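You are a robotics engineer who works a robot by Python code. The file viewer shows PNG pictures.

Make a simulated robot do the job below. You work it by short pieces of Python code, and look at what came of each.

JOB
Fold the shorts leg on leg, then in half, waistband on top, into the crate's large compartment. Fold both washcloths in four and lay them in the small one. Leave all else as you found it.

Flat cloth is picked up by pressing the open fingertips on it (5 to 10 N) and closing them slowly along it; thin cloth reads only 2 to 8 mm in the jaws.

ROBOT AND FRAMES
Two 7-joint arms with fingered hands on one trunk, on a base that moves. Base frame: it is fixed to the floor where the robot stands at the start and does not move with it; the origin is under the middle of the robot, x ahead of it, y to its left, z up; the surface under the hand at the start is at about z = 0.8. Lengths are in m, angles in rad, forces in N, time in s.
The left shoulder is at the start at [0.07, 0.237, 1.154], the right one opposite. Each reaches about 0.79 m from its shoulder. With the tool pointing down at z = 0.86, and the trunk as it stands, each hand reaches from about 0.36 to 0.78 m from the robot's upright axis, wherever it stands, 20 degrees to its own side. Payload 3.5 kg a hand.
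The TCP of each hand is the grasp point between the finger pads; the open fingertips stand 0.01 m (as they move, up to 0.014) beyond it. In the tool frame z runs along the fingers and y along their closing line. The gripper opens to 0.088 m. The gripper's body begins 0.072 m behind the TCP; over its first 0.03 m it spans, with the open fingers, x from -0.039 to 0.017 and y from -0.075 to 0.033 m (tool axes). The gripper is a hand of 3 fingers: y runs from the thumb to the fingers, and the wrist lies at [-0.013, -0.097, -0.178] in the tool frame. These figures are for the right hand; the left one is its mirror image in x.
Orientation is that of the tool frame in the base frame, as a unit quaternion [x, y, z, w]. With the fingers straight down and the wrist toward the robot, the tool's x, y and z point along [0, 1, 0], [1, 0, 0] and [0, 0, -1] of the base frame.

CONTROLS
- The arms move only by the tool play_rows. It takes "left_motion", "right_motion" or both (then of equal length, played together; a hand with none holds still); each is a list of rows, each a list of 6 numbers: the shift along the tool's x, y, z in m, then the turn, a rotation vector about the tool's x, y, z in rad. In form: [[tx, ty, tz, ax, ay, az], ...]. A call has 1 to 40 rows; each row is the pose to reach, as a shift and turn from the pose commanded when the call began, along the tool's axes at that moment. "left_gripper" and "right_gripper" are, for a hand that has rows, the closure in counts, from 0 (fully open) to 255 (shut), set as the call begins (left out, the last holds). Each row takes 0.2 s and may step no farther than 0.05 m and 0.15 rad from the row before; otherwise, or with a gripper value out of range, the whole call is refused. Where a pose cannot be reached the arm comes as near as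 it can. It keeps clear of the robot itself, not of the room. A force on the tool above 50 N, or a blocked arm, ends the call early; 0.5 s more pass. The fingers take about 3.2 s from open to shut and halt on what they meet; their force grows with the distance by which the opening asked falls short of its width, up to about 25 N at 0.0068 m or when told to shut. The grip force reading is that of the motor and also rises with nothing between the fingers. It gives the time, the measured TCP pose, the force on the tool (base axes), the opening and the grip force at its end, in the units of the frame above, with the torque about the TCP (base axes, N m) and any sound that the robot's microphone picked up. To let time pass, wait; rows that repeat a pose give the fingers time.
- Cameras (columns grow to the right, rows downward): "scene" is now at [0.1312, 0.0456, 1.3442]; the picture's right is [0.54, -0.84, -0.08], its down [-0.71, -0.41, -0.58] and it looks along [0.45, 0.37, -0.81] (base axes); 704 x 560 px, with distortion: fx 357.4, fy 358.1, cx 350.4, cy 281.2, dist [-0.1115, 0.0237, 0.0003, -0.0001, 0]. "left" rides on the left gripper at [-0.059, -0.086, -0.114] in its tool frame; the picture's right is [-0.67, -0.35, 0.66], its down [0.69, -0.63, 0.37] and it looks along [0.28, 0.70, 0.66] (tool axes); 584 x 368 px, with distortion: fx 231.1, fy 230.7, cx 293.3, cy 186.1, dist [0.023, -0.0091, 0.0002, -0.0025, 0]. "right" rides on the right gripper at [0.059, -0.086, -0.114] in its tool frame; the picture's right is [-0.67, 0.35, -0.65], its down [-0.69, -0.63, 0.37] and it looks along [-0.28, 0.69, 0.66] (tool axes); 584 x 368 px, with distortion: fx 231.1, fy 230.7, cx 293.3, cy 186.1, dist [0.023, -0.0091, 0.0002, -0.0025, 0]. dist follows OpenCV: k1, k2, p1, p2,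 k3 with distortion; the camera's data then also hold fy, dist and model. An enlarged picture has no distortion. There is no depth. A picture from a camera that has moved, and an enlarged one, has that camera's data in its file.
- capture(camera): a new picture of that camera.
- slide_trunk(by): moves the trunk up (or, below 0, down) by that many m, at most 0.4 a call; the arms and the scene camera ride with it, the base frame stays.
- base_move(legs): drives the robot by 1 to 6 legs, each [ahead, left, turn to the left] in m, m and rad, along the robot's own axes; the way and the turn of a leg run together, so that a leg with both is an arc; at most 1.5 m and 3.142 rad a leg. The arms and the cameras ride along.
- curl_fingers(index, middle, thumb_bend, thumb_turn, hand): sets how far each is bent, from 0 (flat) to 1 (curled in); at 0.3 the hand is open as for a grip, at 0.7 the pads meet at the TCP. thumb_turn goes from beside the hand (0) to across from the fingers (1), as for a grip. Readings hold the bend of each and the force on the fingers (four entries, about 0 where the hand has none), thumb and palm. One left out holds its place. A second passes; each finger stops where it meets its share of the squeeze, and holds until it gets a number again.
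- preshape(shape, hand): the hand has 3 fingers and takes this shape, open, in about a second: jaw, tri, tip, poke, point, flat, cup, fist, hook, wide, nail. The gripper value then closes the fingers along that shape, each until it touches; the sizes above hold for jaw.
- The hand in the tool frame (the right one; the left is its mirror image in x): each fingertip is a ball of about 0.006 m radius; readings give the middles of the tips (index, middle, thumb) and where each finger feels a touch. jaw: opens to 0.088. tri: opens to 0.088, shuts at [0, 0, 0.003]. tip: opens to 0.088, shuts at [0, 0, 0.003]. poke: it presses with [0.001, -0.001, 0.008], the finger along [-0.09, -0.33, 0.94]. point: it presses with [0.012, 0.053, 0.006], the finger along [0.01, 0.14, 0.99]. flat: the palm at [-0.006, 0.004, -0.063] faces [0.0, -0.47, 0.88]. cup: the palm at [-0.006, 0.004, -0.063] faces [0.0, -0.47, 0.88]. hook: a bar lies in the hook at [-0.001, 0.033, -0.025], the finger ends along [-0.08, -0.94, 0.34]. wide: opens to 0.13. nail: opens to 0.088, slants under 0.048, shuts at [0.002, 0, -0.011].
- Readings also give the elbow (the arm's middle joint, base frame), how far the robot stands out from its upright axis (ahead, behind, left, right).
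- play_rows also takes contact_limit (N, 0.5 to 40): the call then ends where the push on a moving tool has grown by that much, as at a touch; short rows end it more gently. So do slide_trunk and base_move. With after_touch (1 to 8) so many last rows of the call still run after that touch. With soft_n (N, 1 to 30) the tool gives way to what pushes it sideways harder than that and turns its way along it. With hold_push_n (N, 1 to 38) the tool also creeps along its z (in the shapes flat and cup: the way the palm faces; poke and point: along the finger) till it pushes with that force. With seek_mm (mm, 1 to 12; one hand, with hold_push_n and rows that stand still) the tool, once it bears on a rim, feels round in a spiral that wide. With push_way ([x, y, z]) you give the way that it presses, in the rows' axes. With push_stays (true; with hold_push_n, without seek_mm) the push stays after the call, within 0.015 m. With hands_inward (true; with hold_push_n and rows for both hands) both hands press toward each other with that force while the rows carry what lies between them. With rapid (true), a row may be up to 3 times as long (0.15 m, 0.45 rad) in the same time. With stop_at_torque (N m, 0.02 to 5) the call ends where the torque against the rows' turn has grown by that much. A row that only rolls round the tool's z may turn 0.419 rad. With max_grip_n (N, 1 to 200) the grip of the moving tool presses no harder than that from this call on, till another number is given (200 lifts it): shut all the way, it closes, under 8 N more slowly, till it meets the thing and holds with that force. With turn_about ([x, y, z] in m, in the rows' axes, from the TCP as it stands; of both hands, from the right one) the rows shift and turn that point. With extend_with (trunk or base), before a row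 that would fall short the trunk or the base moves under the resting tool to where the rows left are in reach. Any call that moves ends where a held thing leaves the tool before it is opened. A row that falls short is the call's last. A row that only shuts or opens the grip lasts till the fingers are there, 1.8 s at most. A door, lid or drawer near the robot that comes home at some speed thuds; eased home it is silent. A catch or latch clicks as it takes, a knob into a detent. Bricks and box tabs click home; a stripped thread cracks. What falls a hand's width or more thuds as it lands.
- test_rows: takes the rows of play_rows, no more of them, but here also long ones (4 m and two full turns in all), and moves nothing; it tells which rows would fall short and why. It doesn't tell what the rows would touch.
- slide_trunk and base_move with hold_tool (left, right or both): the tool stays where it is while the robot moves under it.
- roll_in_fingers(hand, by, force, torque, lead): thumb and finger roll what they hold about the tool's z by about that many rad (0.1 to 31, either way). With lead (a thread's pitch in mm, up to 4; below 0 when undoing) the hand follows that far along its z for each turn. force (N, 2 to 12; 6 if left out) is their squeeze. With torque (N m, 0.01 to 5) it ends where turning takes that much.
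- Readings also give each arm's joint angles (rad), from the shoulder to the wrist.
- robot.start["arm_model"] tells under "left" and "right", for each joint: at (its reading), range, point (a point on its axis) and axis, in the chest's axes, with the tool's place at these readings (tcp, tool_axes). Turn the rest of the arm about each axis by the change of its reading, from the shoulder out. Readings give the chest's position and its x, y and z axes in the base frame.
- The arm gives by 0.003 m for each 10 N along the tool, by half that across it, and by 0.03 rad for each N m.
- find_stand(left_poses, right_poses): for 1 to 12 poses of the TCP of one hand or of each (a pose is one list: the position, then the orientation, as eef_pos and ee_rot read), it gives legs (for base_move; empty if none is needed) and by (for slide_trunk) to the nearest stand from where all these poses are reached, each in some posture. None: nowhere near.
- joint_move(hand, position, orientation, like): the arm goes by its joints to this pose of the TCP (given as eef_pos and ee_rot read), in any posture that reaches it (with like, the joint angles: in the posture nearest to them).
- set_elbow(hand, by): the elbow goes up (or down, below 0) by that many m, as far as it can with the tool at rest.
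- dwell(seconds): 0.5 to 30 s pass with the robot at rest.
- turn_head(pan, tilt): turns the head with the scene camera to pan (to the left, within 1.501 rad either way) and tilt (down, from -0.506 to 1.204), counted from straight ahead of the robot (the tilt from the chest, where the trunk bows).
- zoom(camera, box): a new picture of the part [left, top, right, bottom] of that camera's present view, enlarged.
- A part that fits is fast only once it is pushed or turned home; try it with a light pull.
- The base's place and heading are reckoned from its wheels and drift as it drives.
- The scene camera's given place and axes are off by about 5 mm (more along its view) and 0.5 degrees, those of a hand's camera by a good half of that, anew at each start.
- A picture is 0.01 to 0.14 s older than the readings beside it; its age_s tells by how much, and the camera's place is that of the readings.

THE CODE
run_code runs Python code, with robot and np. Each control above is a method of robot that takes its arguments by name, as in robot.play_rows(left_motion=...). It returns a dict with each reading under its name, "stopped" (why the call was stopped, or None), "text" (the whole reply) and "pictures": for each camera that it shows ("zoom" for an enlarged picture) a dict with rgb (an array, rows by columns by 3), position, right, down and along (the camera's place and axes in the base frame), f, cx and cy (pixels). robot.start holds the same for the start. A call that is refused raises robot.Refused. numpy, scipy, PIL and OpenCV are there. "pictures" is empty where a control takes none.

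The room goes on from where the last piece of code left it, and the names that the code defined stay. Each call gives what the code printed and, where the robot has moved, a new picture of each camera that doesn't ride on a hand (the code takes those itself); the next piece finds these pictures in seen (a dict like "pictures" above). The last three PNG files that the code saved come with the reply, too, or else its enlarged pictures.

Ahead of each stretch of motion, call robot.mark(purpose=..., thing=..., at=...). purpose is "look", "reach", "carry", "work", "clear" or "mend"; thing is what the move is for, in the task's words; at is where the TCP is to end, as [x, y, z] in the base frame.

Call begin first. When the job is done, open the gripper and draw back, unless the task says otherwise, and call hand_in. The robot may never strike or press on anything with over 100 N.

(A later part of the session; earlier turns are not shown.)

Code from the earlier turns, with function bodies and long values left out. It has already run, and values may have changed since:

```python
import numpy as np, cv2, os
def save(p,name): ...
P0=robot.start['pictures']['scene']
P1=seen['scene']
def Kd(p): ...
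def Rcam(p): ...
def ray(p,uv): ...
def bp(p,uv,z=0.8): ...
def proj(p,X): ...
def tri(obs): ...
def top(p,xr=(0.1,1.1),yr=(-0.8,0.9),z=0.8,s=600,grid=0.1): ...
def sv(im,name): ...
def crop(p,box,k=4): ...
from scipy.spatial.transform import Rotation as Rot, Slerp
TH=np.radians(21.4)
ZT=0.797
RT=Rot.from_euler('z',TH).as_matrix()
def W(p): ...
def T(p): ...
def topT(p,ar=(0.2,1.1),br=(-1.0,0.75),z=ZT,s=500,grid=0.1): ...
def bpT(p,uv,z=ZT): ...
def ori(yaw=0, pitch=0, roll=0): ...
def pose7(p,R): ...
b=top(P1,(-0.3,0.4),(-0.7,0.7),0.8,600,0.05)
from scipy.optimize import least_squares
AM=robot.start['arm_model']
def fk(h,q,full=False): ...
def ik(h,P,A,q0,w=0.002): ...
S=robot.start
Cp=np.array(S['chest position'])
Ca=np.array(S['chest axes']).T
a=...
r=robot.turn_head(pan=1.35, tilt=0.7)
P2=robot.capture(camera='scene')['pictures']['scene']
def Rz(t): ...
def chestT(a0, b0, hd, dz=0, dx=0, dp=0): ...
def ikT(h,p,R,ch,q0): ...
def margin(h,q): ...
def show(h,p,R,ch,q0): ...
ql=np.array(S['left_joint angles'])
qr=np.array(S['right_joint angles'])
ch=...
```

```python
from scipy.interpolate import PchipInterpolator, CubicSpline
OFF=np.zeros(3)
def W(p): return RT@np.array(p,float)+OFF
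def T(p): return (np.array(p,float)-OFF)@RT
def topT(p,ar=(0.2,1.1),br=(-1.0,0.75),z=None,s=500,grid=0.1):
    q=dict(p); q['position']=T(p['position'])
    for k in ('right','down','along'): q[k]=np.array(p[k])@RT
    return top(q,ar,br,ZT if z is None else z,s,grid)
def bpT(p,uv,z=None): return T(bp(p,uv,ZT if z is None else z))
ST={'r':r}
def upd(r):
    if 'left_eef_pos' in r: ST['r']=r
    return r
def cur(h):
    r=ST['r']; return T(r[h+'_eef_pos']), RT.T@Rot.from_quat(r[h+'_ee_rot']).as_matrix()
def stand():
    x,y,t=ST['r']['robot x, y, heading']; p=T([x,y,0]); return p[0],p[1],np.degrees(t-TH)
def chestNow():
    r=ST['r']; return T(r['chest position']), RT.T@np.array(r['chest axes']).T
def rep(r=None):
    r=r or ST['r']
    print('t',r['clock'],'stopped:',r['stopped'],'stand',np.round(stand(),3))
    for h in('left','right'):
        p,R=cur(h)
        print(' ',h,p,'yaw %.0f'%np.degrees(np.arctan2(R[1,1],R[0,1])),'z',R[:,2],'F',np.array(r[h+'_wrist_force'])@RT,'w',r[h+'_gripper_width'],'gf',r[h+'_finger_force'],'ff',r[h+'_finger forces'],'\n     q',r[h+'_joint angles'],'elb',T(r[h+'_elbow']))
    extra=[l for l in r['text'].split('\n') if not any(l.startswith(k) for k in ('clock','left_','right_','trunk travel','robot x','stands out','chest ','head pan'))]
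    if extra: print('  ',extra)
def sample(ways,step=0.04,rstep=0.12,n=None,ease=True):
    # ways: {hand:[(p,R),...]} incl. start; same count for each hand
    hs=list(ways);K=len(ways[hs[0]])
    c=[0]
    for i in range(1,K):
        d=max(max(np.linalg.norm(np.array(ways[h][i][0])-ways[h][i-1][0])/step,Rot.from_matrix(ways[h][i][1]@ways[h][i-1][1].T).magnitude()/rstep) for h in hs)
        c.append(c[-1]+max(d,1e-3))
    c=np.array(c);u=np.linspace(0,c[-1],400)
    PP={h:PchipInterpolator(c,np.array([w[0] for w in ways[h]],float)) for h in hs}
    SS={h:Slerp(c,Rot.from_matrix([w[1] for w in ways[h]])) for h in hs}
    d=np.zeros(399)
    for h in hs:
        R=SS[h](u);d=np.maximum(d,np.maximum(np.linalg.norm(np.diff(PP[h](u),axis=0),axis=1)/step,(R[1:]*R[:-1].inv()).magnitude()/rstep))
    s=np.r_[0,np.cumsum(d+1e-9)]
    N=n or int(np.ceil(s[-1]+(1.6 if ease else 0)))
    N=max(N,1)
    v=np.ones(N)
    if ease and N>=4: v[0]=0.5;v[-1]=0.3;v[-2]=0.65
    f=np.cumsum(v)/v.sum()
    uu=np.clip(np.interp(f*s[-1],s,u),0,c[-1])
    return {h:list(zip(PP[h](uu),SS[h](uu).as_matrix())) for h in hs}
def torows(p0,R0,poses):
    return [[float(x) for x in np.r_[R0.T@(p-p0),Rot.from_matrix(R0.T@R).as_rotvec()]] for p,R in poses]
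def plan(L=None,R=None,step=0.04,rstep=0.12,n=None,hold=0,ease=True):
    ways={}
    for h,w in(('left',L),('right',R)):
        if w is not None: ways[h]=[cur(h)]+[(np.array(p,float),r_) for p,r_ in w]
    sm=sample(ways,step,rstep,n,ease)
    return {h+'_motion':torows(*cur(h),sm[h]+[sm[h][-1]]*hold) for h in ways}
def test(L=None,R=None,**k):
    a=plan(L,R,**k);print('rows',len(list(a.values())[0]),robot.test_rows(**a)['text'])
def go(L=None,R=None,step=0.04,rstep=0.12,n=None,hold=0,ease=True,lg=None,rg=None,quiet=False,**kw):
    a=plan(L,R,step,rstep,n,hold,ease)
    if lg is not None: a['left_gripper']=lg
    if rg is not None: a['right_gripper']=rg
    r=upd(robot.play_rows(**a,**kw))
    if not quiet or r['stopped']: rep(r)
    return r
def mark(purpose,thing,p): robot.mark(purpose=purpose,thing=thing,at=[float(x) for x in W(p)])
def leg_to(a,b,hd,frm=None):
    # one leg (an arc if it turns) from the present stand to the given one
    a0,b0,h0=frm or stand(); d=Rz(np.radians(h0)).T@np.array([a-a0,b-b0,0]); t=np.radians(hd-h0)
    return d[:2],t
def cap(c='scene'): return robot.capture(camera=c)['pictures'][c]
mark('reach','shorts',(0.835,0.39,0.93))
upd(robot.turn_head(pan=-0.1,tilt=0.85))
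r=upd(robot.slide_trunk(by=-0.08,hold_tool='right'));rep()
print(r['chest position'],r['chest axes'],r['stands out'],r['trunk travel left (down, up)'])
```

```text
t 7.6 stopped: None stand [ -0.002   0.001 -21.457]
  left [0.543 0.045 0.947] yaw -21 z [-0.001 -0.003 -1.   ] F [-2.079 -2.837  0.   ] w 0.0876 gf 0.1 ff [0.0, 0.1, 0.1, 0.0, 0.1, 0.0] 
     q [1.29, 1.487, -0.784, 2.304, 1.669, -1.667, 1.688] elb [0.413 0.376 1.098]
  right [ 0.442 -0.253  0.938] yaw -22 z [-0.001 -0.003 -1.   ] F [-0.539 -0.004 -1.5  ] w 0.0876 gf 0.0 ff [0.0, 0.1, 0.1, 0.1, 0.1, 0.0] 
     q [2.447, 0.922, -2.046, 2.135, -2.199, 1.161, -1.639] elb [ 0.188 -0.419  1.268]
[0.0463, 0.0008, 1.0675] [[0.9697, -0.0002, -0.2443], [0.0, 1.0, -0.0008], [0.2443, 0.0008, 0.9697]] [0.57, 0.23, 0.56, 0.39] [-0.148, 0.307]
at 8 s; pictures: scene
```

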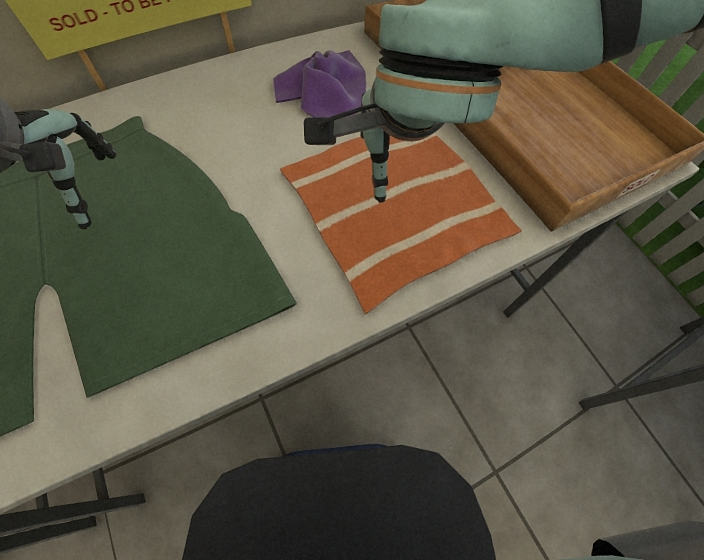

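```python
P3=seen['scene']
sv(np.vstack([top(P3,(-0.3,0.4),(-0.6,0.6),z,500,0.05) for z in (0.25,0.4)]),'top.png')
print(tri([(P3,(405,446)),(P1,(393,478))]),tri([(P3,(445,466)),(P1,(428,497))]),tri([(P3,(221,473)),(P0,(305,466))]),tri([(P3,(254,459)),(P0,(345,454))]))
def chestS(a0,b0,hd,by=-0.08): return chestT(a0,b0,hd,by*1.04,-0.39*by,-1.33*by)
def emu(st,p,R):
    a0,b0,h0=stand(); D=Rz(np.radians(h0-st[2]))
    return D@(np.array(p)-[st[0],st[1],0])+[a0,b0,0], D@R
ql=np.array(ST['r']['left_joint angles']);qr=np.array(ST['r']['right_joint angles'])
for st in [(0.09,0.21,25),(0.10,0.19,28)]:
    ch=chestS(*st);print(st)
    for y in (35,45,55): show('right',(0.835,0.39,0.8),ori(y),ch,qr)
    for y in (-45,-70,-90): show('left',(0.405,0.51,0.8),ori(y),ch,ql)
for st in [(0.11,-0.2,38),(0.11,-0.15,35)]:
    ch=chestS(*st);print(st)
    for y in (45,55,65): show('right',(0.835,0.03,0.81),ori(y),ch,qr)
    for y in (-45,-70,-90): show('left',(0.405,-0.09,0.81),ori(y),ch,ql)
```

```text
(array([ 0.192, -0.121,  0.72 ]), [20.287876717345572, 17.08971493773267]) (array([ 0.121, -0.49 , -0.52 ]), [3.1870453800469702, 3.1427740896800906]) (array([0.16 , 0.346, 0.075]), [8.917938769189394, 8.00913011640713]) (array([0.218, 0.216, 0.259]), [2.76833078975846, 2.603860200468943])
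(0.09, 0.21, 25)
right [0.835 0.39  0.8  ] err 0.000 0.00 m 0.21 q [ 1.73  0.62 -1.76  0.83 -1.74  0.73 -2.79] elb [0.58 0.12 1.07] wr [0.76 0.32 0.98]
right [0.835 0.39  0.8  ] err 0.005 0.04 m 0.03 q [ 1.75  0.66 -1.81  0.88 -1.58  0.63 -2.97] elb [0.58 0.11 1.07] wr [0.76 0.31 0.98]
right [0.835 0.39  0.8  ] err 0.013 0.13 m 0.03 q [ 1.77  0.71 -1.87  1.   -1.58  0.5  -2.97] elb [0.58 0.1  1.08] wr [0.75 0.3  0.97]
left [0.405 0.51  0.8  ] err 0.000 0.00 m 0.25 q [ 0.84  1.19 -0.76  2.26  1.6  -1.14  0.23] elb [0.11 0.75 0.97] wr [0.35 0.59 0.98]
left [0.405 0.51  0.8  ] err 0.000 0.00 m 0.43 q [ 0.75  0.95 -0.53  2.09  2.   -1.59 -0.21] elb [0.13 0.73 0.91] wr [0.38 0.61 0.98]
left [0.405 0.51  0.8  ] err 0.000 0.00 m 0.55 q [ 0.79  0.81 -0.48  1.96  2.24 -1.95 -0.37] elb [0.16 0.7  0.89] wr [0.42 0.61 0.98]
(0.1, 0.19, 28)
right [0.835 0.39  0.8  ] err 0.000 0.00 m 0.36 q [ 1.76  0.69 -1.83  0.93 -1.78  0.71 -2.64] elb [0.6  0.11 1.08] wr [0.76 0.32 0.98]
right [0.835 0.39  0.8  ] err 0.001 0.01 m 0.03 q [ 1.73  0.7  -1.78  0.9  -1.6   0.66 -2.97] elb [0.6  0.1  1.07] wr [0.77 0.31 0.98]
right [0.835 0.39  0.8  ] err 0.010 0.09 m 0.03 q [ 1.77  0.75 -1.86  1.02 -1.58  0.53 -2.97] elb [0.6  0.09 1.08] wr [0.76 0.3  0.97]
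left [0.405 0.51  0.8  ] err 0.000 0.00 m 0.30 q [ 0.82  1.15 -0.71  2.21  1.68 -1.2   0.14] elb [0.1  0.73 0.96] wr [0.35 0.59 0.98]
left [0.405 0.51  0.8  ] err 0.000 0.00 m 0.47 q [ 0.77  0.92 -0.51  2.04  2.04 -1.66 -0.25] elb [0.12 0.7  0.91] wr [0.38 0.61 0.98]
left [0.405 0.51  0.8  ] err 0.000 0.00 m 0.58 q [ 0.82  0.78 -0.47  1.91  2.28 -2.02 -0.39] elb [0.15 0.68 0.89] wr [0.42 0.61 0.98]
(0.11, -0.2, 38)
right [0.835 0.03  0.81 ] err 0.000 0.00 m 0.33 q [ 1.78  0.97 -1.89  1.18 -1.74  0.61 -2.68] elb [ 0.64 -0.27  1.1 ] wr [ 0.78 -0.05  0.99]
right [0.835 0.03  0.81 ] err 0.002 0.03 m 0.03 q [ 1.75  0.99 -1.85  1.16 -1.58  0.57 -2.97] elb [ 0.64 -0.28  1.1 ] wr [ 0.78 -0.06  0.99]
right [0.835 0.03  0.81 ] err 0.011 0.12 m 0.03 q [ 1.79  1.02 -1.94  1.25 -1.58  0.44 -2.97] elb [ 0.64 -0.28  1.11] wr [ 0.77 -0.06  0.98]
left [ 0.405 -0.09   0.81 ] err 0.000 0.00 m 0.30 q [ 1.29  0.45 -1.22  2.22  1.28 -1.44  0.92] elb [0.24 0.25 0.94] wr [ 0.35 -0.01  0.99]
left [ 0.405 -0.09   0.81 ] err 0.000 0.00 m 0.44 q [ 1.21  0.41 -1.09  2.08  1.63 -1.47  0.28] elb [0.23 0.24 0.91] wr [0.38 0.01 0.99]
left [ 0.405 -0.09   0.81 ] err 0.000 0.00 m 0.58 q [ 1.16  0.3  -0.98  1.93  1.91 -1.71 -0.07] elb [0.24 0.21 0.89] wr [0.42 0.01 0.99]
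(0.11, -0.15, 35)
right [0.835 0.03  0.81 ] err 0.000 0.00 m 0.32 q [ 1.79  1.03 -1.91  1.27 -1.74  0.57 -2.68] elb [ 0.63 -0.26  1.11] wr [ 0.78 -0.05  0.99]
right [0.835 0.03  0.81 ] err 0.003 0.03 m 0.03 q [ 1.77  1.05 -1.88  1.26 -1.58  0.52 -2.97] elb [ 0.63 -0.27  1.11] wr [ 0.78 -0.06  0.99]
right [0.835 0.03  0.81 ] err 0.011 0.13 m 0.03 q [ 1.82  1.06 -1.98  1.33 -1.58  0.39 -2.97] elb [ 0.63 -0.27  1.12] wr [ 0.77 -0.06  0.98]
left [ 0.405 -0.09   0.81 ] err 0.000 0.00 m 0.31 q [ 1.34  0.34 -1.28  2.21  1.22 -1.52  1.11] elb [0.28 0.26 0.94] wr [ 0.35 -0.01  0.99]
left [ 0.405 -0.09   0.81 ] err 0.000 0.00 m 0.43 q [ 1.27  0.34 -1.17  2.08  1.52 -1.43  0.44] elb [0.27 0.26 0.92] wr [0.38 0.01 0.99]
left [ 0.405 -0.09   0.81 ] err 0.000 0.00 m 0.57 q [ 1.2   0.25 -1.05  1.95  1.8  -1.62  0.04] elb [0.27 0.24 0.9 ] wr [0.42 0.01 0.99]
at 8 s; pictures: top.png
```

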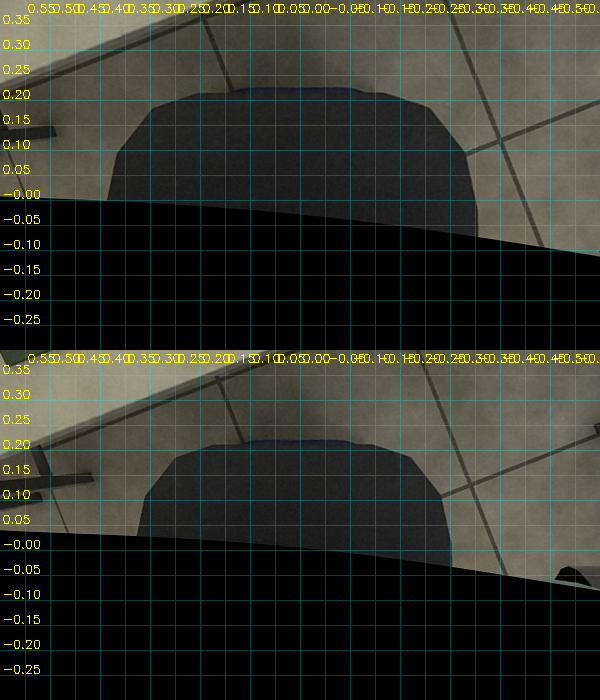

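```python
def gam(im,g=0.5): return (255*(im/255.)**g).astype(np.uint8)
ims=[gam(top(p,(0.0,0.3),(-0.35,0.35),0.8,1400,0.05)) for p in (P0,P1,P3)]
sv(np.vstack(ims),'top.png')
z=robot.zoom(camera='scene',box=[170,380,510,560]); sv(gam(z['pictures']['zoom']['rgb']),'z1.png')
for p in (P0,P1,P3): print(p['position'])
```

```text
[0.131 0.046 1.344]
[ 0.142 -0.027  1.346]
[ 0.194 -0.007  1.243]
at 8 s; pictures: top.png, z1.png
```

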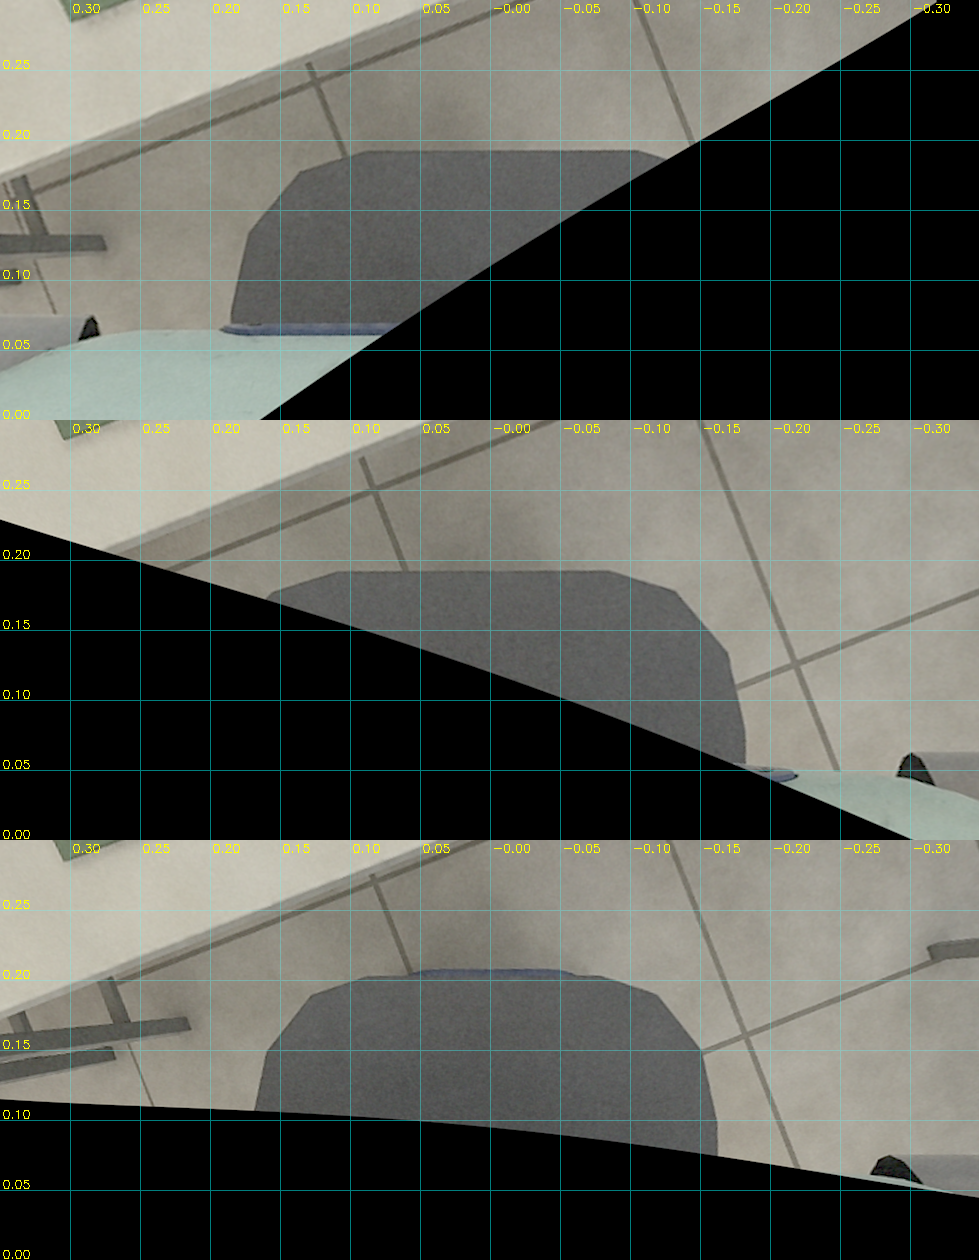

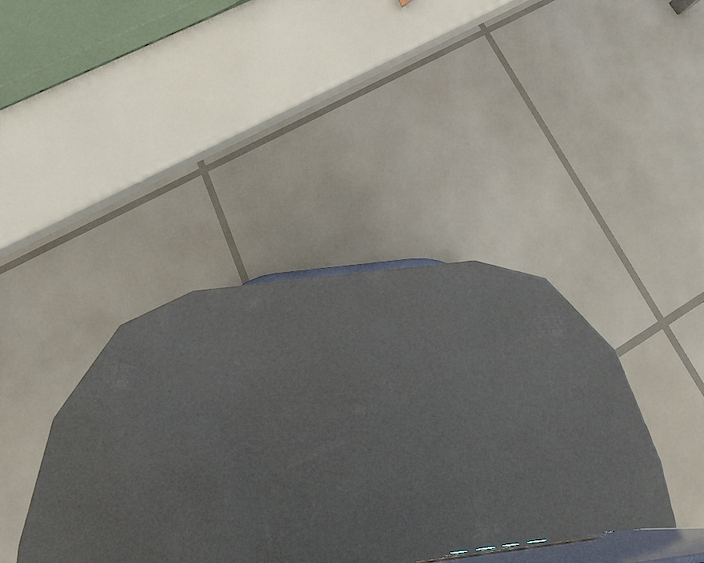

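```python
def arc(a,b,hd,frm=None):
    d,t=leg_to(a,b,hd,frm); k=1 if abs(t)<1e-6 else (t/2)/np.sin(t/2)
    v=Rz(-t/2)[:2,:2]@d*k
    return [float(v[0]),float(v[1]),float(t)]
HIP=np.array([(0.207,0.05),(0.203,0.08),(0.19,0.118),(0.155,0.147),(0.1,0.155),(0.0,0.155)]);HIP=np.r_[HIP,HIP*[1,-1]]
def gap(a,hd): return 0.295-a-(HIP@Rz(np.radians(hd))[:2,:2].T)[:,0].max()
S1=(0.03,0.27,28);S2=(0.05,-0.2,44)
print(gap(S1[0],S1[2]),gap(S2[0],S2[2]))
for st,Lw,Rw in [(S1,((0.405,0.51,0.8),ori(-60)),((0.835,0.39,0.8),ori(35))),(S1,((0.425,0.395,1.03),ori(-85)),((0.84,0.335,0.92),ori(38))),(S2,((0.405,-0.09,0.81),ori(-85)),((0.835,0.03,0.81),ori(52)))]:
    ch=chestS(*st);show('left',*Lw,ch,ql);show('right',*Rw,ch,qr)
    a={'left_motion':torows(*cur('left'),[emu(st,*Lw)]),'right_motion':torows(*cur('right'),[emu(st,*Rw)])}
    print(robot.test_rows(**a)['text'])
lg=arc(*S1);print(lg)
mark('reach','shorts',(0.835,0.39,0.93))
s0=stand()
r=upd(robot.base_move(legs=[[x*0.45 for x in lg]]));rep()
t=lg[2]*0.45;v=np.array(lg[:2])*0.45
print('twist',np.array(s0[:2])+Rz(np.radians(s0[2])+t/2)[:2,:2]@v*np.sin(t/2)/(t/2),'chord',np.array(s0[:2])+Rz(np.radians(s0[2]))[:2,:2]@v)
```

```text
0.041842312948068755 0.026355750221494584
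left [0.405 0.51  0.8  ] err 0.000 0.00 m 0.55 q [ 1.04  0.77 -0.81  1.96  1.75 -1.42  0.05] elb [0.14 0.76 0.92] wr [0.37 0.6  0.98]
right [0.835 0.39  0.8  ] err 0.006 0.04 m 0.03 q [ 1.68  0.79 -1.78  0.79 -1.58  0.65 -2.97] elb [0.54 0.16 1.06] wr [0.75 0.32 0.98]
right hand would fall short: row 1 (row 1: joint 7 at its end (1 is at the shoulder); short by 0.015 m and 0.017 rad; another posture of the arm reaches the last pose; with extend_with the robot looks for a place from which the rows are in reach)
left fingertips at the last pose, as now bent (base frame): [[0.437, -0.014, 0.798], [0.451, -0.014, 0.797], [0.439, 0.085, 0.8]]
right fingertips at the last pose, as now bent (base frame): [[0.813, -0.262, 0.798], [0.815, -0.276, 0.797], [0.715, -0.279, 0.799]]
left [0.425 0.395 1.03 ] err 0.000 0.00 m 0.49 q [ 1.61  0.4  -0.62  1.68  2.38 -1.99  0.27] elb [0.28 0.67 1.04] wr [0.43 0.49 1.21]
right [0.84  0.335 0.92 ] err 0.011 0.11 m 0.03 q [ 1.93  1.08 -1.88  1.1  -1.58  0.73 -2.97] elb [0.53 0.09 1.15] wr [0.74 0.27 1.09]
right hand would fall short: row 1 (row 1: joint 7 at its end (1 is at the shoulder); short by 0.045 m and 0.035 rad; another posture of the arm reaches the last pose; with extend_with the robot looks for a place from which the rows are in reach)
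left fingertips at the last pose, as now bent (base frame): [[0.38, -0.119, 1.028], [0.392, -0.125, 1.027], [0.423, -0.03, 1.029]]
right fingertips at the last pose, as now bent (base frame): [[0.791, -0.311, 0.918], [0.794, -0.324, 0.917], [0.694, -0.333, 0.919]]
left [ 0.405 -0.09   0.81 ] err 0.000 0.00 m 0.48 q [ 1.26  0.08 -0.95  1.58  1.9  -1.72 -0.2 ] elb [0.19 0.17 0.91] wr [0.41 0.01 0.99]
right [0.835 0.03  0.81 ] err 0.009 0.09 m 0.03 q [ 1.67  1.1  -1.83  1.06 -1.57  0.54 -2.97] elb [ 0.59 -0.26  1.09] wr [ 0.76 -0.05  0.98]
right hand would fall short: row 1 (row 1: joint 7 at its end (1 is at the shoulder); short by 0.04 m and 0.017 rad; another posture of the arm reaches the last pose; with extend_with the robot looks for a place from which the rows are in reach)
left fingertips at the last pose, as now bent (base frame): [[0.293, -0.203, 0.808], [0.303, -0.212, 0.807], [0.359, -0.129, 0.809]]
right fingertips at the last pose, as now bent (base frame): [[0.77, -0.369, 0.808], [0.773, -0.383, 0.807], [0.672, -0.388, 0.809]]
[0.049098858435043295, 0.27517759766887456, 0.8631926504851988]
t 9.6 stopped: None stand [0.046 0.118 0.773]
  left [0.529 0.369 0.947] yaw 1 z [-0.002 -0.004 -1.   ] F [ 0.221 -2.45  -0.6  ] w 0.0876 gf 0.0 ff [0.0, 0.0, 0.0, 0.1, 0.0, 0.0] 
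     q [1.29, 1.489, -0.784, 2.304, 1.669, -1.665, 1.684] elb [0.281 0.624 1.098]
  right [0.549 0.054 0.937] yaw 1 z [-0.002 -0.004 -1.   ] F [ 0.093 -0.036  0.4  ] w 0.0876 gf 0.1 ff [0.0, 0.0, 0.1, 0.0, 0.1, 0.0] 
     q [2.447, 0.922, -2.046, 2.133, -2.197, 1.161, -1.642] elb [ 0.378 -0.197  1.267]
twist [0.041 0.118] chord [0.064 0.108]
at 10 s; pictures: scene
```

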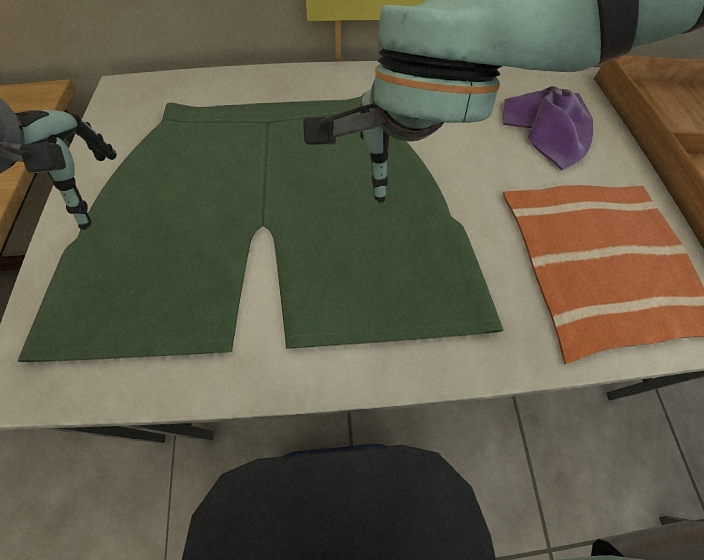

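```python
P4=seen['scene']
sv(topT(P4,(0.2,1.05),(-0.6,0.7),z=0.80,s=800,grid=0.05),'top.png')
q2=np.array([1.7,0.8,-1.8,0.9,1.6,-0.6,0.1])
for st,pts in [(S1,[((0.835,0.39,0.8),0),((0.84,0.335,0.92),0)]),(S2,[((0.83,0.085,0.92),0),((0.835,0.03,0.81),0),((0.835,0.03,0.81),25)])]:
    ch=chestS(*st);print(st)
    for p,pt in pts:
        for y in (40,55,70,85): print(y,pt,end=' ');show('right',p,ori(y,pt),ch,q2)
z=robot.zoom(camera='scene',box=[130,80,250,176]); save(z['pictures']['zoom'],'z1.png');Za=z['pictures']['zoom']
z=robot.zoom(camera='scene',box=[490,70,610,180]); save(z['pictures']['zoom'],'z2.png');Zp2=z['pictures']['zoom']
```

```text
(0.03, 0.27, 28)
40 0 right [0.835 0.39  0.8  ] err 0.000 0.00 m 0.54 q [ 1.59  0.72 -1.52  0.58  2.03 -0.8   0.15] elb [0.53 0.17 1.04] wr [0.77 0.32 0.98]
55 0 right [0.835 0.39  0.8  ] err 0.002 0.01 m 0.18 q [ 1.57  0.57 -1.25  0.21  2.23 -1.   -0.42] elb [0.52 0.21 1.02] wr [0.79 0.3  0.98]
70 0 right [0.835 0.39  0.8  ] err 0.013 0.06 m 0.16 q [ 1.56  0.58 -1.24  0.2   2.41 -1.1  -0.72] elb [0.52 0.2  1.02] wr [0.79 0.29 0.98]
85 0 right [0.835 0.39  0.8  ] err 0.025 0.12 m 0.16 q [ 1.55  0.59 -1.11  0.2   2.4  -1.23 -0.93] elb [0.52 0.2  1.02] wr [0.79 0.28 0.98]
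40 0 right [0.84  0.335 0.92 ] err 0.000 0.00 m 0.73 q [ 1.78  1.   -1.59  0.85  2.13 -0.97  0.24] elb [0.54 0.1  1.12] wr [0.77 0.26 1.1 ]
55 0 right [0.84  0.335 0.92 ] err 0.000 0.00 m 0.57 q [ 1.7   0.93 -1.37  0.64  2.29 -1.15 -0.17] elb [0.54 0.12 1.09] wr [0.79 0.25 1.1 ]
70 0 right [0.84  0.335 0.92 ] err 0.003 0.02 m 0.17 q [ 1.71  0.74 -1.16  0.21  2.41 -1.43 -0.57] elb [0.53 0.18 1.09] wr [0.81 0.24 1.1 ]
85 0 right [0.84  0.335 0.92 ] err 0.016 0.08 m 0.16 q [ 1.72  0.75 -1.23  0.2   2.59 -1.54 -0.79] elb [0.53 0.17 1.09] wr [0.81 0.23 1.1 ]
(0.05, -0.2, 44)
40 0 right [0.83  0.085 0.92 ] err 0.000 0.00 m 0.75 q [ 1.84  0.95 -1.71  0.79  2.01 -0.96  0.59] elb [ 0.58 -0.2   1.12] wr [0.76 0.01 1.1 ]
55 0 right [0.83  0.085 0.92 ] err 0.000 0.00 m 0.63 q [ 1.75  0.93 -1.51  0.66  2.16 -1.03  0.15] elb [ 0.58 -0.2   1.1 ] wr [ 0.78 -0.    1.1 ]
70 0 right [0.83  0.085 0.92 ] err 0.001 0.00 m 0.22 q [ 1.72  0.76 -1.23  0.26  2.29 -1.27 -0.33] elb [ 0.56 -0.16  1.09] wr [ 0.81 -0.01  1.1 ]
85 0 right [0.83  0.085 0.92 ] err 0.011 0.06 m 0.16 q [ 1.72  0.75 -1.29  0.2   2.51 -1.37 -0.61] elb [ 0.56 -0.15  1.09] wr [ 0.81 -0.02  1.1 ]
40 0 right [0.835 0.03  0.81 ] err 0.000 0.00 m 0.77 q [ 1.67  1.05 -1.8   0.96  1.87 -0.66  0.6 ] elb [ 0.59 -0.24  1.09] wr [ 0.77 -0.04  0.99]
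55 0 right [0.835 0.03  0.81 ] err 0.000 0.00 m 0.76 q [ 1.54  1.04 -1.54  0.85  2.1  -0.75  0.05] elb [ 0.59 -0.25  1.06] wr [ 0.79 -0.06  0.99]
70 0 right [0.835 0.03  0.81 ] err 0.000 0.00 m 0.57 q [ 1.46  0.95 -1.28  0.62  2.29 -0.99 -0.4 ] elb [ 0.58 -0.23  1.04] wr [ 0.81 -0.07  0.99]
85 0 right [0.835 0.03  0.81 ] err 0.005 0.02 m 0.17 q [ 1.5   0.77 -1.21  0.2   2.53 -1.28 -0.81] elb [ 0.57 -0.18  1.03] wr [ 0.83 -0.07  0.99]
40 25 right [0.835 0.03  0.81 ] err 0.000 0.00 m 1.19 q [ 1.05  1.12 -0.91  1.33  0.63 -0.62  1.2 ] elb [ 0.58 -0.33  0.99] wr [ 0.72 -0.08  0.93]
55 25 right [0.835 0.03  0.81 ] err 0.000 0.00 m 0.58 q [ 1.63  1.19 -1.98  1.2   1.95  0.16 -0.02] elb [ 0.59 -0.29  1.09] wr [ 0.75 -0.11  0.93]
70 25 right [0.835 0.03  0.81 ] err 0.000 0.00 m 0.60 q [ 1.06  1.06 -0.8   0.96  2.26 -0.58 -0.76] elb [ 0.58 -0.32  0.98] wr [ 0.79 -0.13  0.93]
85 25 right [0.835 0.03  0.81 ] err 0.000 0.00 m 0.26 q [ 1.21  0.9  -0.72  0.49  2.6  -1.11 -1.1 ] elb [ 0.58 -0.25  0.98] wr [ 0.83 -0.13  0.93]
at 10 s; pictures: top.png, z1.png, z2.png
```

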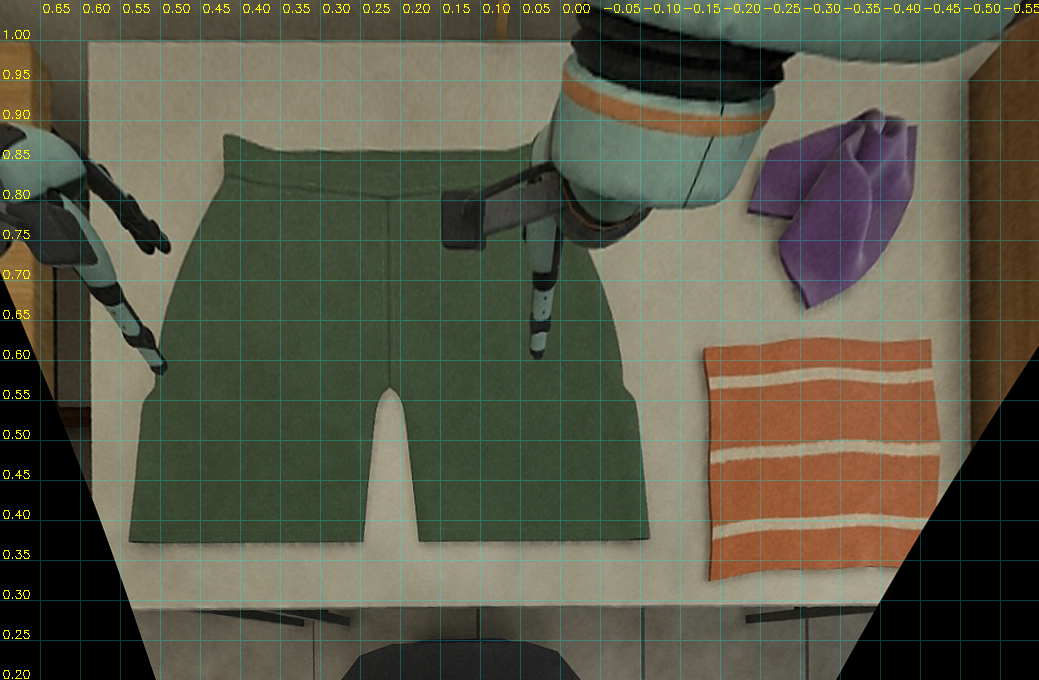

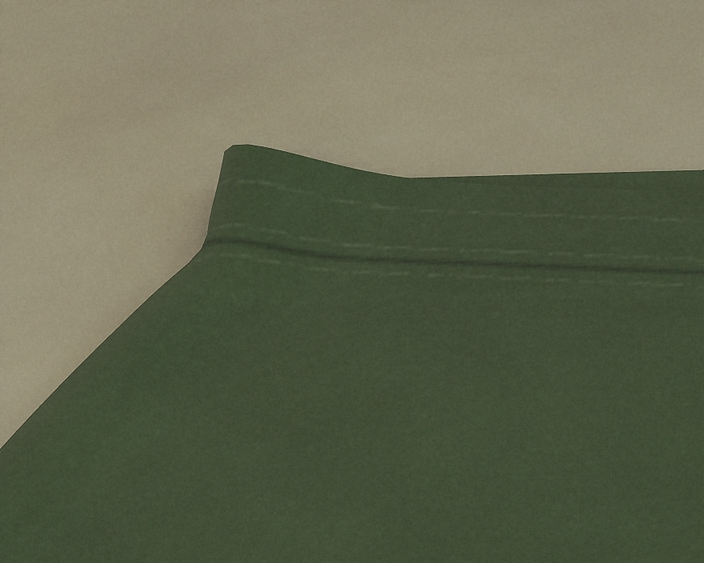

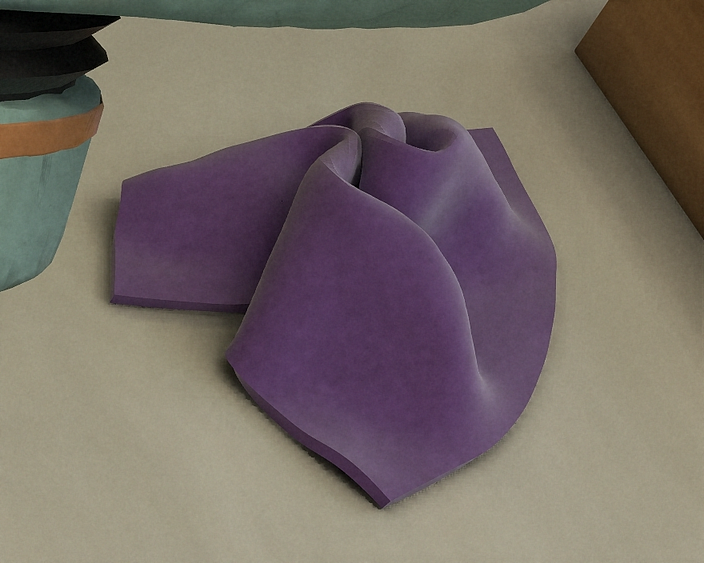

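```python
S1=(0.033,0.27,29)
mark('reach','shorts',(0.835,0.385,0.87))
r=upd(robot.base_move(legs=[arc(*S1)]));rep()
pR=np.array([0.838,0.385,0.865]);oR=ori(48)
q,e,er=ikT('right',pR,oR,chestNow(),[1.65,0.85,-1.5,0.7,2.1,-0.9,0.0]);print(q,e,er)
pL=np.array([0.397,0.508,0.865]);oL=ori(-60)
test(L=[(pL,oL)])
```

```text
t 11.8 stopped: None stand [ 0.031  0.267 29.937]
  left [0.334 0.72  0.947] yaw 30 z [ 0.    -0.003 -1.   ] F [ 0.618 -3.357 -0.8  ] w 0.0876 gf 0.1 ff [0.0, 0.1, 0.0, 0.0, 0.1, 0.0] 
     q [1.29, 1.489, -0.784, 2.304, 1.669, -1.665, 1.686] elb [-0.006  0.823  1.098]
  right [0.505 0.455 0.937] yaw 30 z [ 0.    -0.003 -1.   ] F [ 0.044 -0.984 -0.7  ] w 0.0876 gf 0.1 ff [0.1, 0.0, 0.0, 0.0, 0.0, 0.0] 
     q [2.447, 0.922, -2.046, 2.133, -2.197, 1.161, -1.641] elb [0.477 0.153 1.267]
[ 1.659  0.856 -1.465  0.652  2.161 -0.948  0.008] 4.9192990590446595e-06 3.4550381126301024e-05
rows 15 every row is in reach
left fingertips at the last pose, as now bent (base frame): [[0.22, 0.582, 0.865], [0.229, 0.592, 0.864], [0.146, 0.647, 0.866]]
at 12 s; pictures: scene
```

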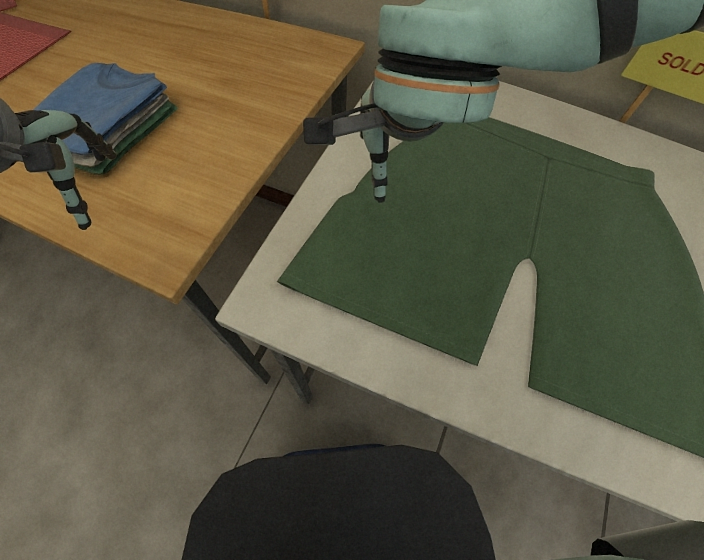

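```python
P5=seen['scene']
print(bpT(P5,[(278,282),(478,365),(529,386),(528,258),(654,171)],0.80), bpT(P5,[(216,320),(635,519)]))
c,C=chestNow();q0=np.array(ST['r']['right_joint angles'])
pR=np.array([0.83,0.38,0.885])
q,e,er=ikT('right',pR,oR,chestNow(),[1.65,0.85,-1.5,0.7,2.1,-0.9,0.0])
for s in np.linspace(0,1,11):
    p,A,pts=fk('right',q0+(q-q0)*s,True);print(round(s,1),C@p+c,'z',C@A[:,2],'wr',C@pts[5]+c,'cam',C@(p+A@[0.059,-0.086,-0.114])+c)
```

```text
[[0.369 0.533 0.8  ]
 [0.374 0.245 0.8  ]
 [0.375 0.176 0.8  ]
 [0.564 0.217 0.8  ]
 [0.876 0.018 0.8  ]] [[0.285 0.581 0.797]
 [0.276 0.016 0.797]]
0.0 [0.502 0.452 0.94 ] z [ 0.002 -0.002 -1.   ] wr [0.424 0.393 1.118] cam [0.398 0.461 1.054]
0.1 [0.471 0.486 0.935] z [-0.393  0.216 -0.894] wr [0.456 0.41  1.122] cam [0.429 0.494 1.083]
0.2 [0.458 0.537 0.961] z [-0.598  0.538 -0.594] wr [0.489 0.423 1.126] cam [0.482 0.518 1.113]
0.3 [0.483 0.588 1.009] z [-0.513  0.836 -0.194] wr [0.525 0.429 1.128] cam [0.551 0.522 1.131]
0.4 [0.549 0.621 1.06 ] z [-0.152  0.976  0.154] wr [0.563 0.43  1.128] cam [0.624 0.505 1.13 ]
0.5 [0.646 0.62  1.092] z [0.347 0.886 0.309] wr [0.601 0.425 1.125] cam [0.684 0.471 1.107]
0.6 [0.747 0.583 1.089] z [0.778 0.594 0.202] wr [0.64  0.413 1.12 ] cam [0.721 0.432 1.07 ]
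0.7 [0.824 0.521 1.051] z [ 0.966  0.227 -0.126] wr [0.678 0.394 1.11 ] cam [0.733 0.399 1.031]
0.8 [0.862 0.456 0.989] z [ 0.839 -0.056 -0.541] wr [0.714 0.369 1.098] cam [0.729 0.377 1.003]
0.9 [0.858 0.406 0.927] z [ 0.465 -0.138 -0.875] wr [0.746 0.337 1.082] cam [0.724 0.366 0.992]
1.0 [0.83  0.38  0.885] z [-0. -0. -1.] wr [0.775 0.3   1.063] cam [0.729 0.356 0.999]
at 12 s; pictures: none, as the robot has not moved
```

```python
def jm(h,p,R,like=None):
    P=pose7(p,R);k={} if like is None else {'like':[float(x) for x in like]}
    r=upd(robot.joint_move(hand=h,position=[float(x) for x in P[:3]],orientation=[float(x) for x in P[3:]],**k));rep();return r
mark('reach','shorts',(0.838,0.385,0.85))
jm('right',pR,oR,q)
go(L=[((0.392,0.505,0.85),oL)],R=[((0.838,0.385,0.85),oR)],lg=140,rg=140)
def hands(n=1.0):
    global PL,PR
    PL=cap('left');PR=cap('right');sv(np.hstack([PL['rgb'],PR['rgb']]),'hands.png')
hands()
sv(np.hstack([topT(PL,(0.28,0.52),(0.40,0.64),0.80,2000,0.02),topT(PR,(0.72,0.96),(0.27,0.51),0.803,2000,0.02)]),'top.png')
print(ST['r']['left_fingertips'],ST['r']['right_fingertips'])
```

```text
t 16.7 stopped: None stand [ 0.031  0.267 29.937]
  left [0.334 0.719 0.947] yaw 30 z [ 0.    -0.003 -1.   ] F [-0.722 -2.939 -0.7  ] w 0.0876 gf 0.0 ff [0.1, 0.1, 0.0, 0.0, 0.0, 0.0] 
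     q [1.288, 1.489, -0.784, 2.306, 1.669, -1.665, 1.686] elb [-0.007  0.822  1.099]
  right [0.83  0.38  0.885] yaw 48 z [ 0.004  0.002 -1.   ] F [-0.801  0.421 -0.5  ] w 0.0879 gf 0.1 ff [0.0, 0.0, 0.0, 0.0, 0.0, 0.0] 
     q [1.667, 0.956, -1.414, 0.831, 2.056, -0.976, 0.138] elb [0.542 0.124 1.087]
t 20.7 stopped: None stand [ 0.031  0.267 29.937]
  left [0.391 0.505 0.851] yaw -60 z [ 0.  0. -1.] F [ 2.485 -2.155  0.7  ] w 0.0394 gf 0.1 ff [0.1, 0.0, 0.1, 0.0, 0.0, 0.1] 
     q [1.229, 0.85, -0.892, 2.04, 1.868, -1.374, 0.134] elb [0.136 0.777 0.977]
  right [0.838 0.384 0.85 ] yaw 48 z [-0.007 -0.003 -1.   ] F [-0.801  0.421 -0.4  ] w 0.0386 gf 0.0 ff [0.0, 0.0, 0.0, 0.0, 0.0, 0.1] 
     q [1.609, 0.86, -1.374, 0.681, 2.072, -0.958, 0.035] elb [0.54  0.146 1.063]
   ["left joints allow a turn about the tool's z of: [1.571, -1.745]", "right joints allow a turn about the tool's z of: [1.222, -0.175]"]
[[-0.0056, 0.0266, 0.0043], [0.0095, 0.0243, 0.0033], [0.0, -0.0268, 0.0022]] [[0.0045, 0.0259, 0.004], [-0.0087, 0.0255, 0.003], [-0.0003, -0.0265, 0.0022]]
at 21 s; pictures: scene, hands.png, top.png
```

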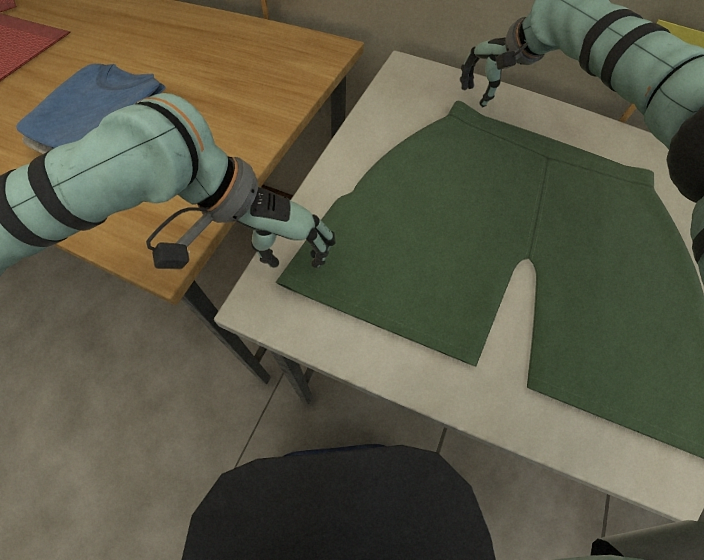

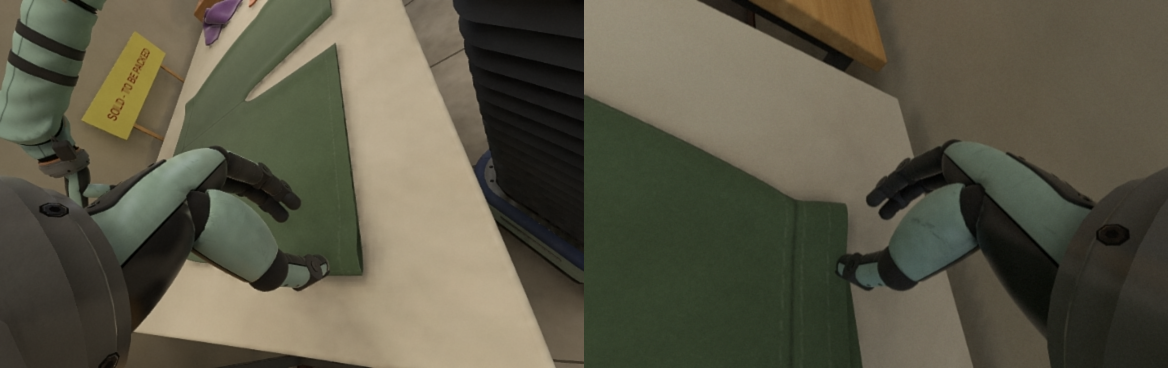

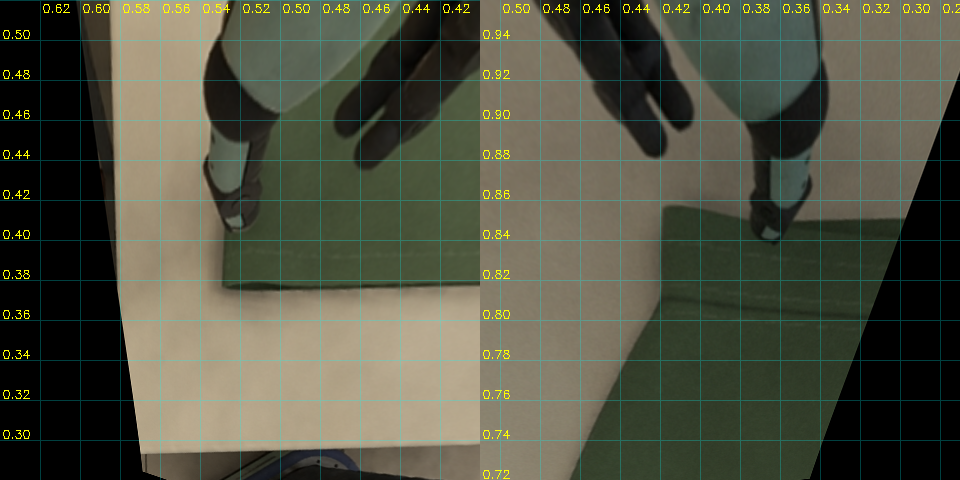

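```python
P6=seen['scene']
X,e=tri([(P6,(458,101)),(PR,(262,204))]);print(T(X),e)
X,e=tri([(P6,(277,283)),(PL,(362,274))]);print(T(X),e)
print(bpT(PL,[(335,44),(331,14),(245,100)],0.80))
mark('reach','shorts',(0.823,0.386,0.812))
go(L=[((0.399,0.499,0.826),oL)],R=[((0.823,0.386,0.828),oR)],step=0.015,quiet=True)
Z6=[[0,0,0,0,0,0]]
r=upd(robot.play_rows(left_motion=Z6*8,right_motion=Z6*8,hold_push_n=7));rep()
hands()
```

```text
[0.845 0.412 0.82 ] [0.12230016548790841, 0.28947125534512713]
[0.368 0.529 0.81 ] [2.2474324038915605, 4.66888305934618]
[[0.382 0.25  0.8  ]
 [0.385 0.178 0.8  ]
 [0.572 0.218 0.8  ]]
t 24.0 stopped: None stand [ 0.031  0.267 29.937]
  left [0.399 0.499 0.811] yaw -60 z [ 0.004 -0.006 -1.   ] F [ 1.7   -1.418 10.1  ] w 0.0394 gf 0.1 ff [0.0, 0.1, 0.0, 0.0, 0.1, 0.0] 
     q [1.147, 0.778, -0.913, 1.974, 1.765, -1.34, 0.065] elb [0.135 0.764 0.946]
  right [0.823 0.386 0.812] yaw 48 z [ 0.005  0.004 -1.   ] F [-0.357 -2.008  7.8  ] w 0.0394 gf 0.1 ff [0.0, 0.0, 0.1, 0.0, 0.0, 0.0] 
     q [1.545, 0.888, -1.407, 0.81, 1.967, -0.824, 0.112] elb [0.541 0.131 1.048]
   ["left joints allow a turn about the tool's z of: [4.189, -1.745]", "right joints allow a turn about the tool's z of: [1.396, -0.349]"]
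at 24 s; pictures: scene, hands.png
```

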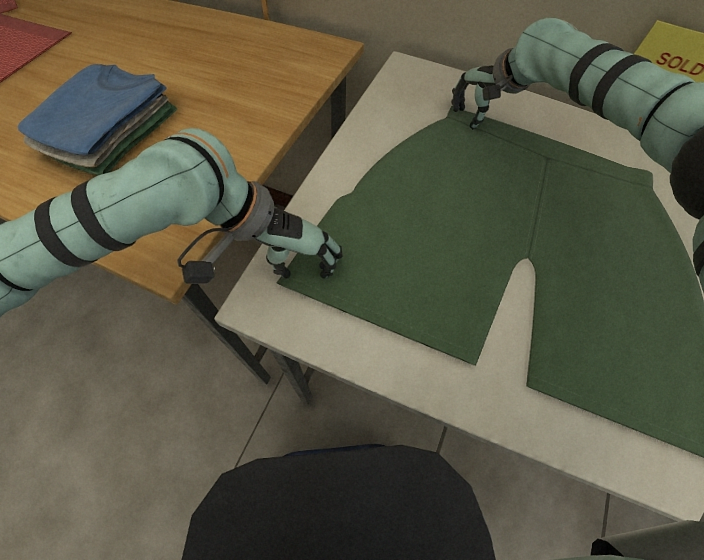

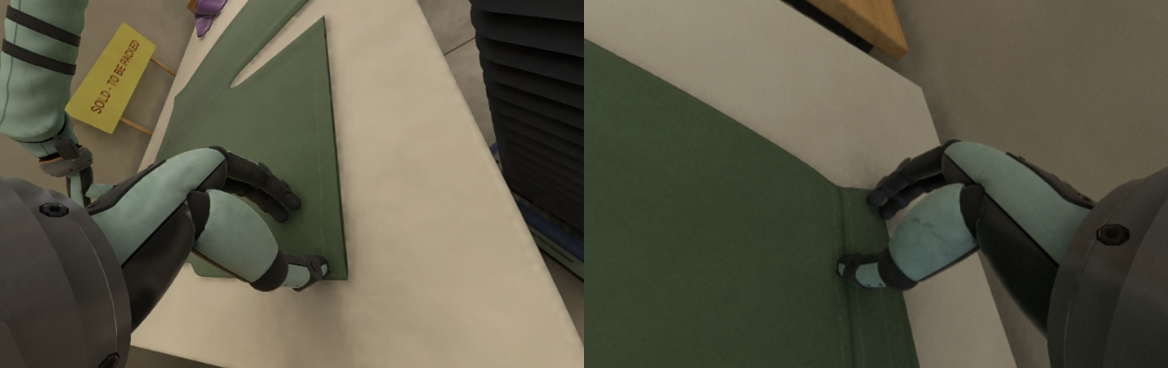

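```python
def pinch(sl=None,sr=None,push=7,n=10,nn=6):
    k={}
    for h,s in(('left',sl),('right',sr)):
        if s is not None:
            k[h+'_motion']=[[0,s*min(1,(i+1)/nn),0,0,0,0] for i in range(n)];k[h+'_gripper']=255
    r=upd(robot.play_rows(hold_push_n=push,**k));rep();return r
def hz():
    global ZLh,ZRh
    ZLh=robot.zoom(camera='left',box=[200,130,420,330])['pictures']['zoom'];ZRh=robot.zoom(camera='right',box=[164,130,384,330])['pictures']['zoom']
    sv(np.hstack([ZLh['rgb'],ZRh['rgb']]),'hz.png')
pinch(0.010,-0.010)
hz()
```

```text
t 26.5 stopped: None stand [ 0.031  0.267 29.937]
  left [0.405 0.49  0.812] yaw -60 z [ 0.002  0.    -1.   ] F [ 5.278 -3.25   6.5  ] w 0.0 gf 24.6 ff [0.1, 0.1, 0.1, 0.0, 0.0, 0.1] 
     q [1.169, 0.75, -0.929, 1.96, 1.752, -1.346, 0.089] elb [0.145 0.759 0.947]
  right [0.815 0.379 0.812] yaw 48 z [-0.001  0.003 -1.   ] F [-3.284 -0.432  6.2  ] w 0.0 gf 25.3 ff [0.1, 0.0, 0.0, 0.1, 0.0, 0.1] 
     q [1.543, 0.941, -1.426, 0.902, 1.936, -0.81, 0.168] elb [0.542 0.116 1.053]
   ["left joints allow a turn about the tool's z of: [4.189, -1.745]", "right joints allow a turn about the tool's z of: [1.396, -0.349]"]
at 27 s; pictures: scene, hz.png
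```

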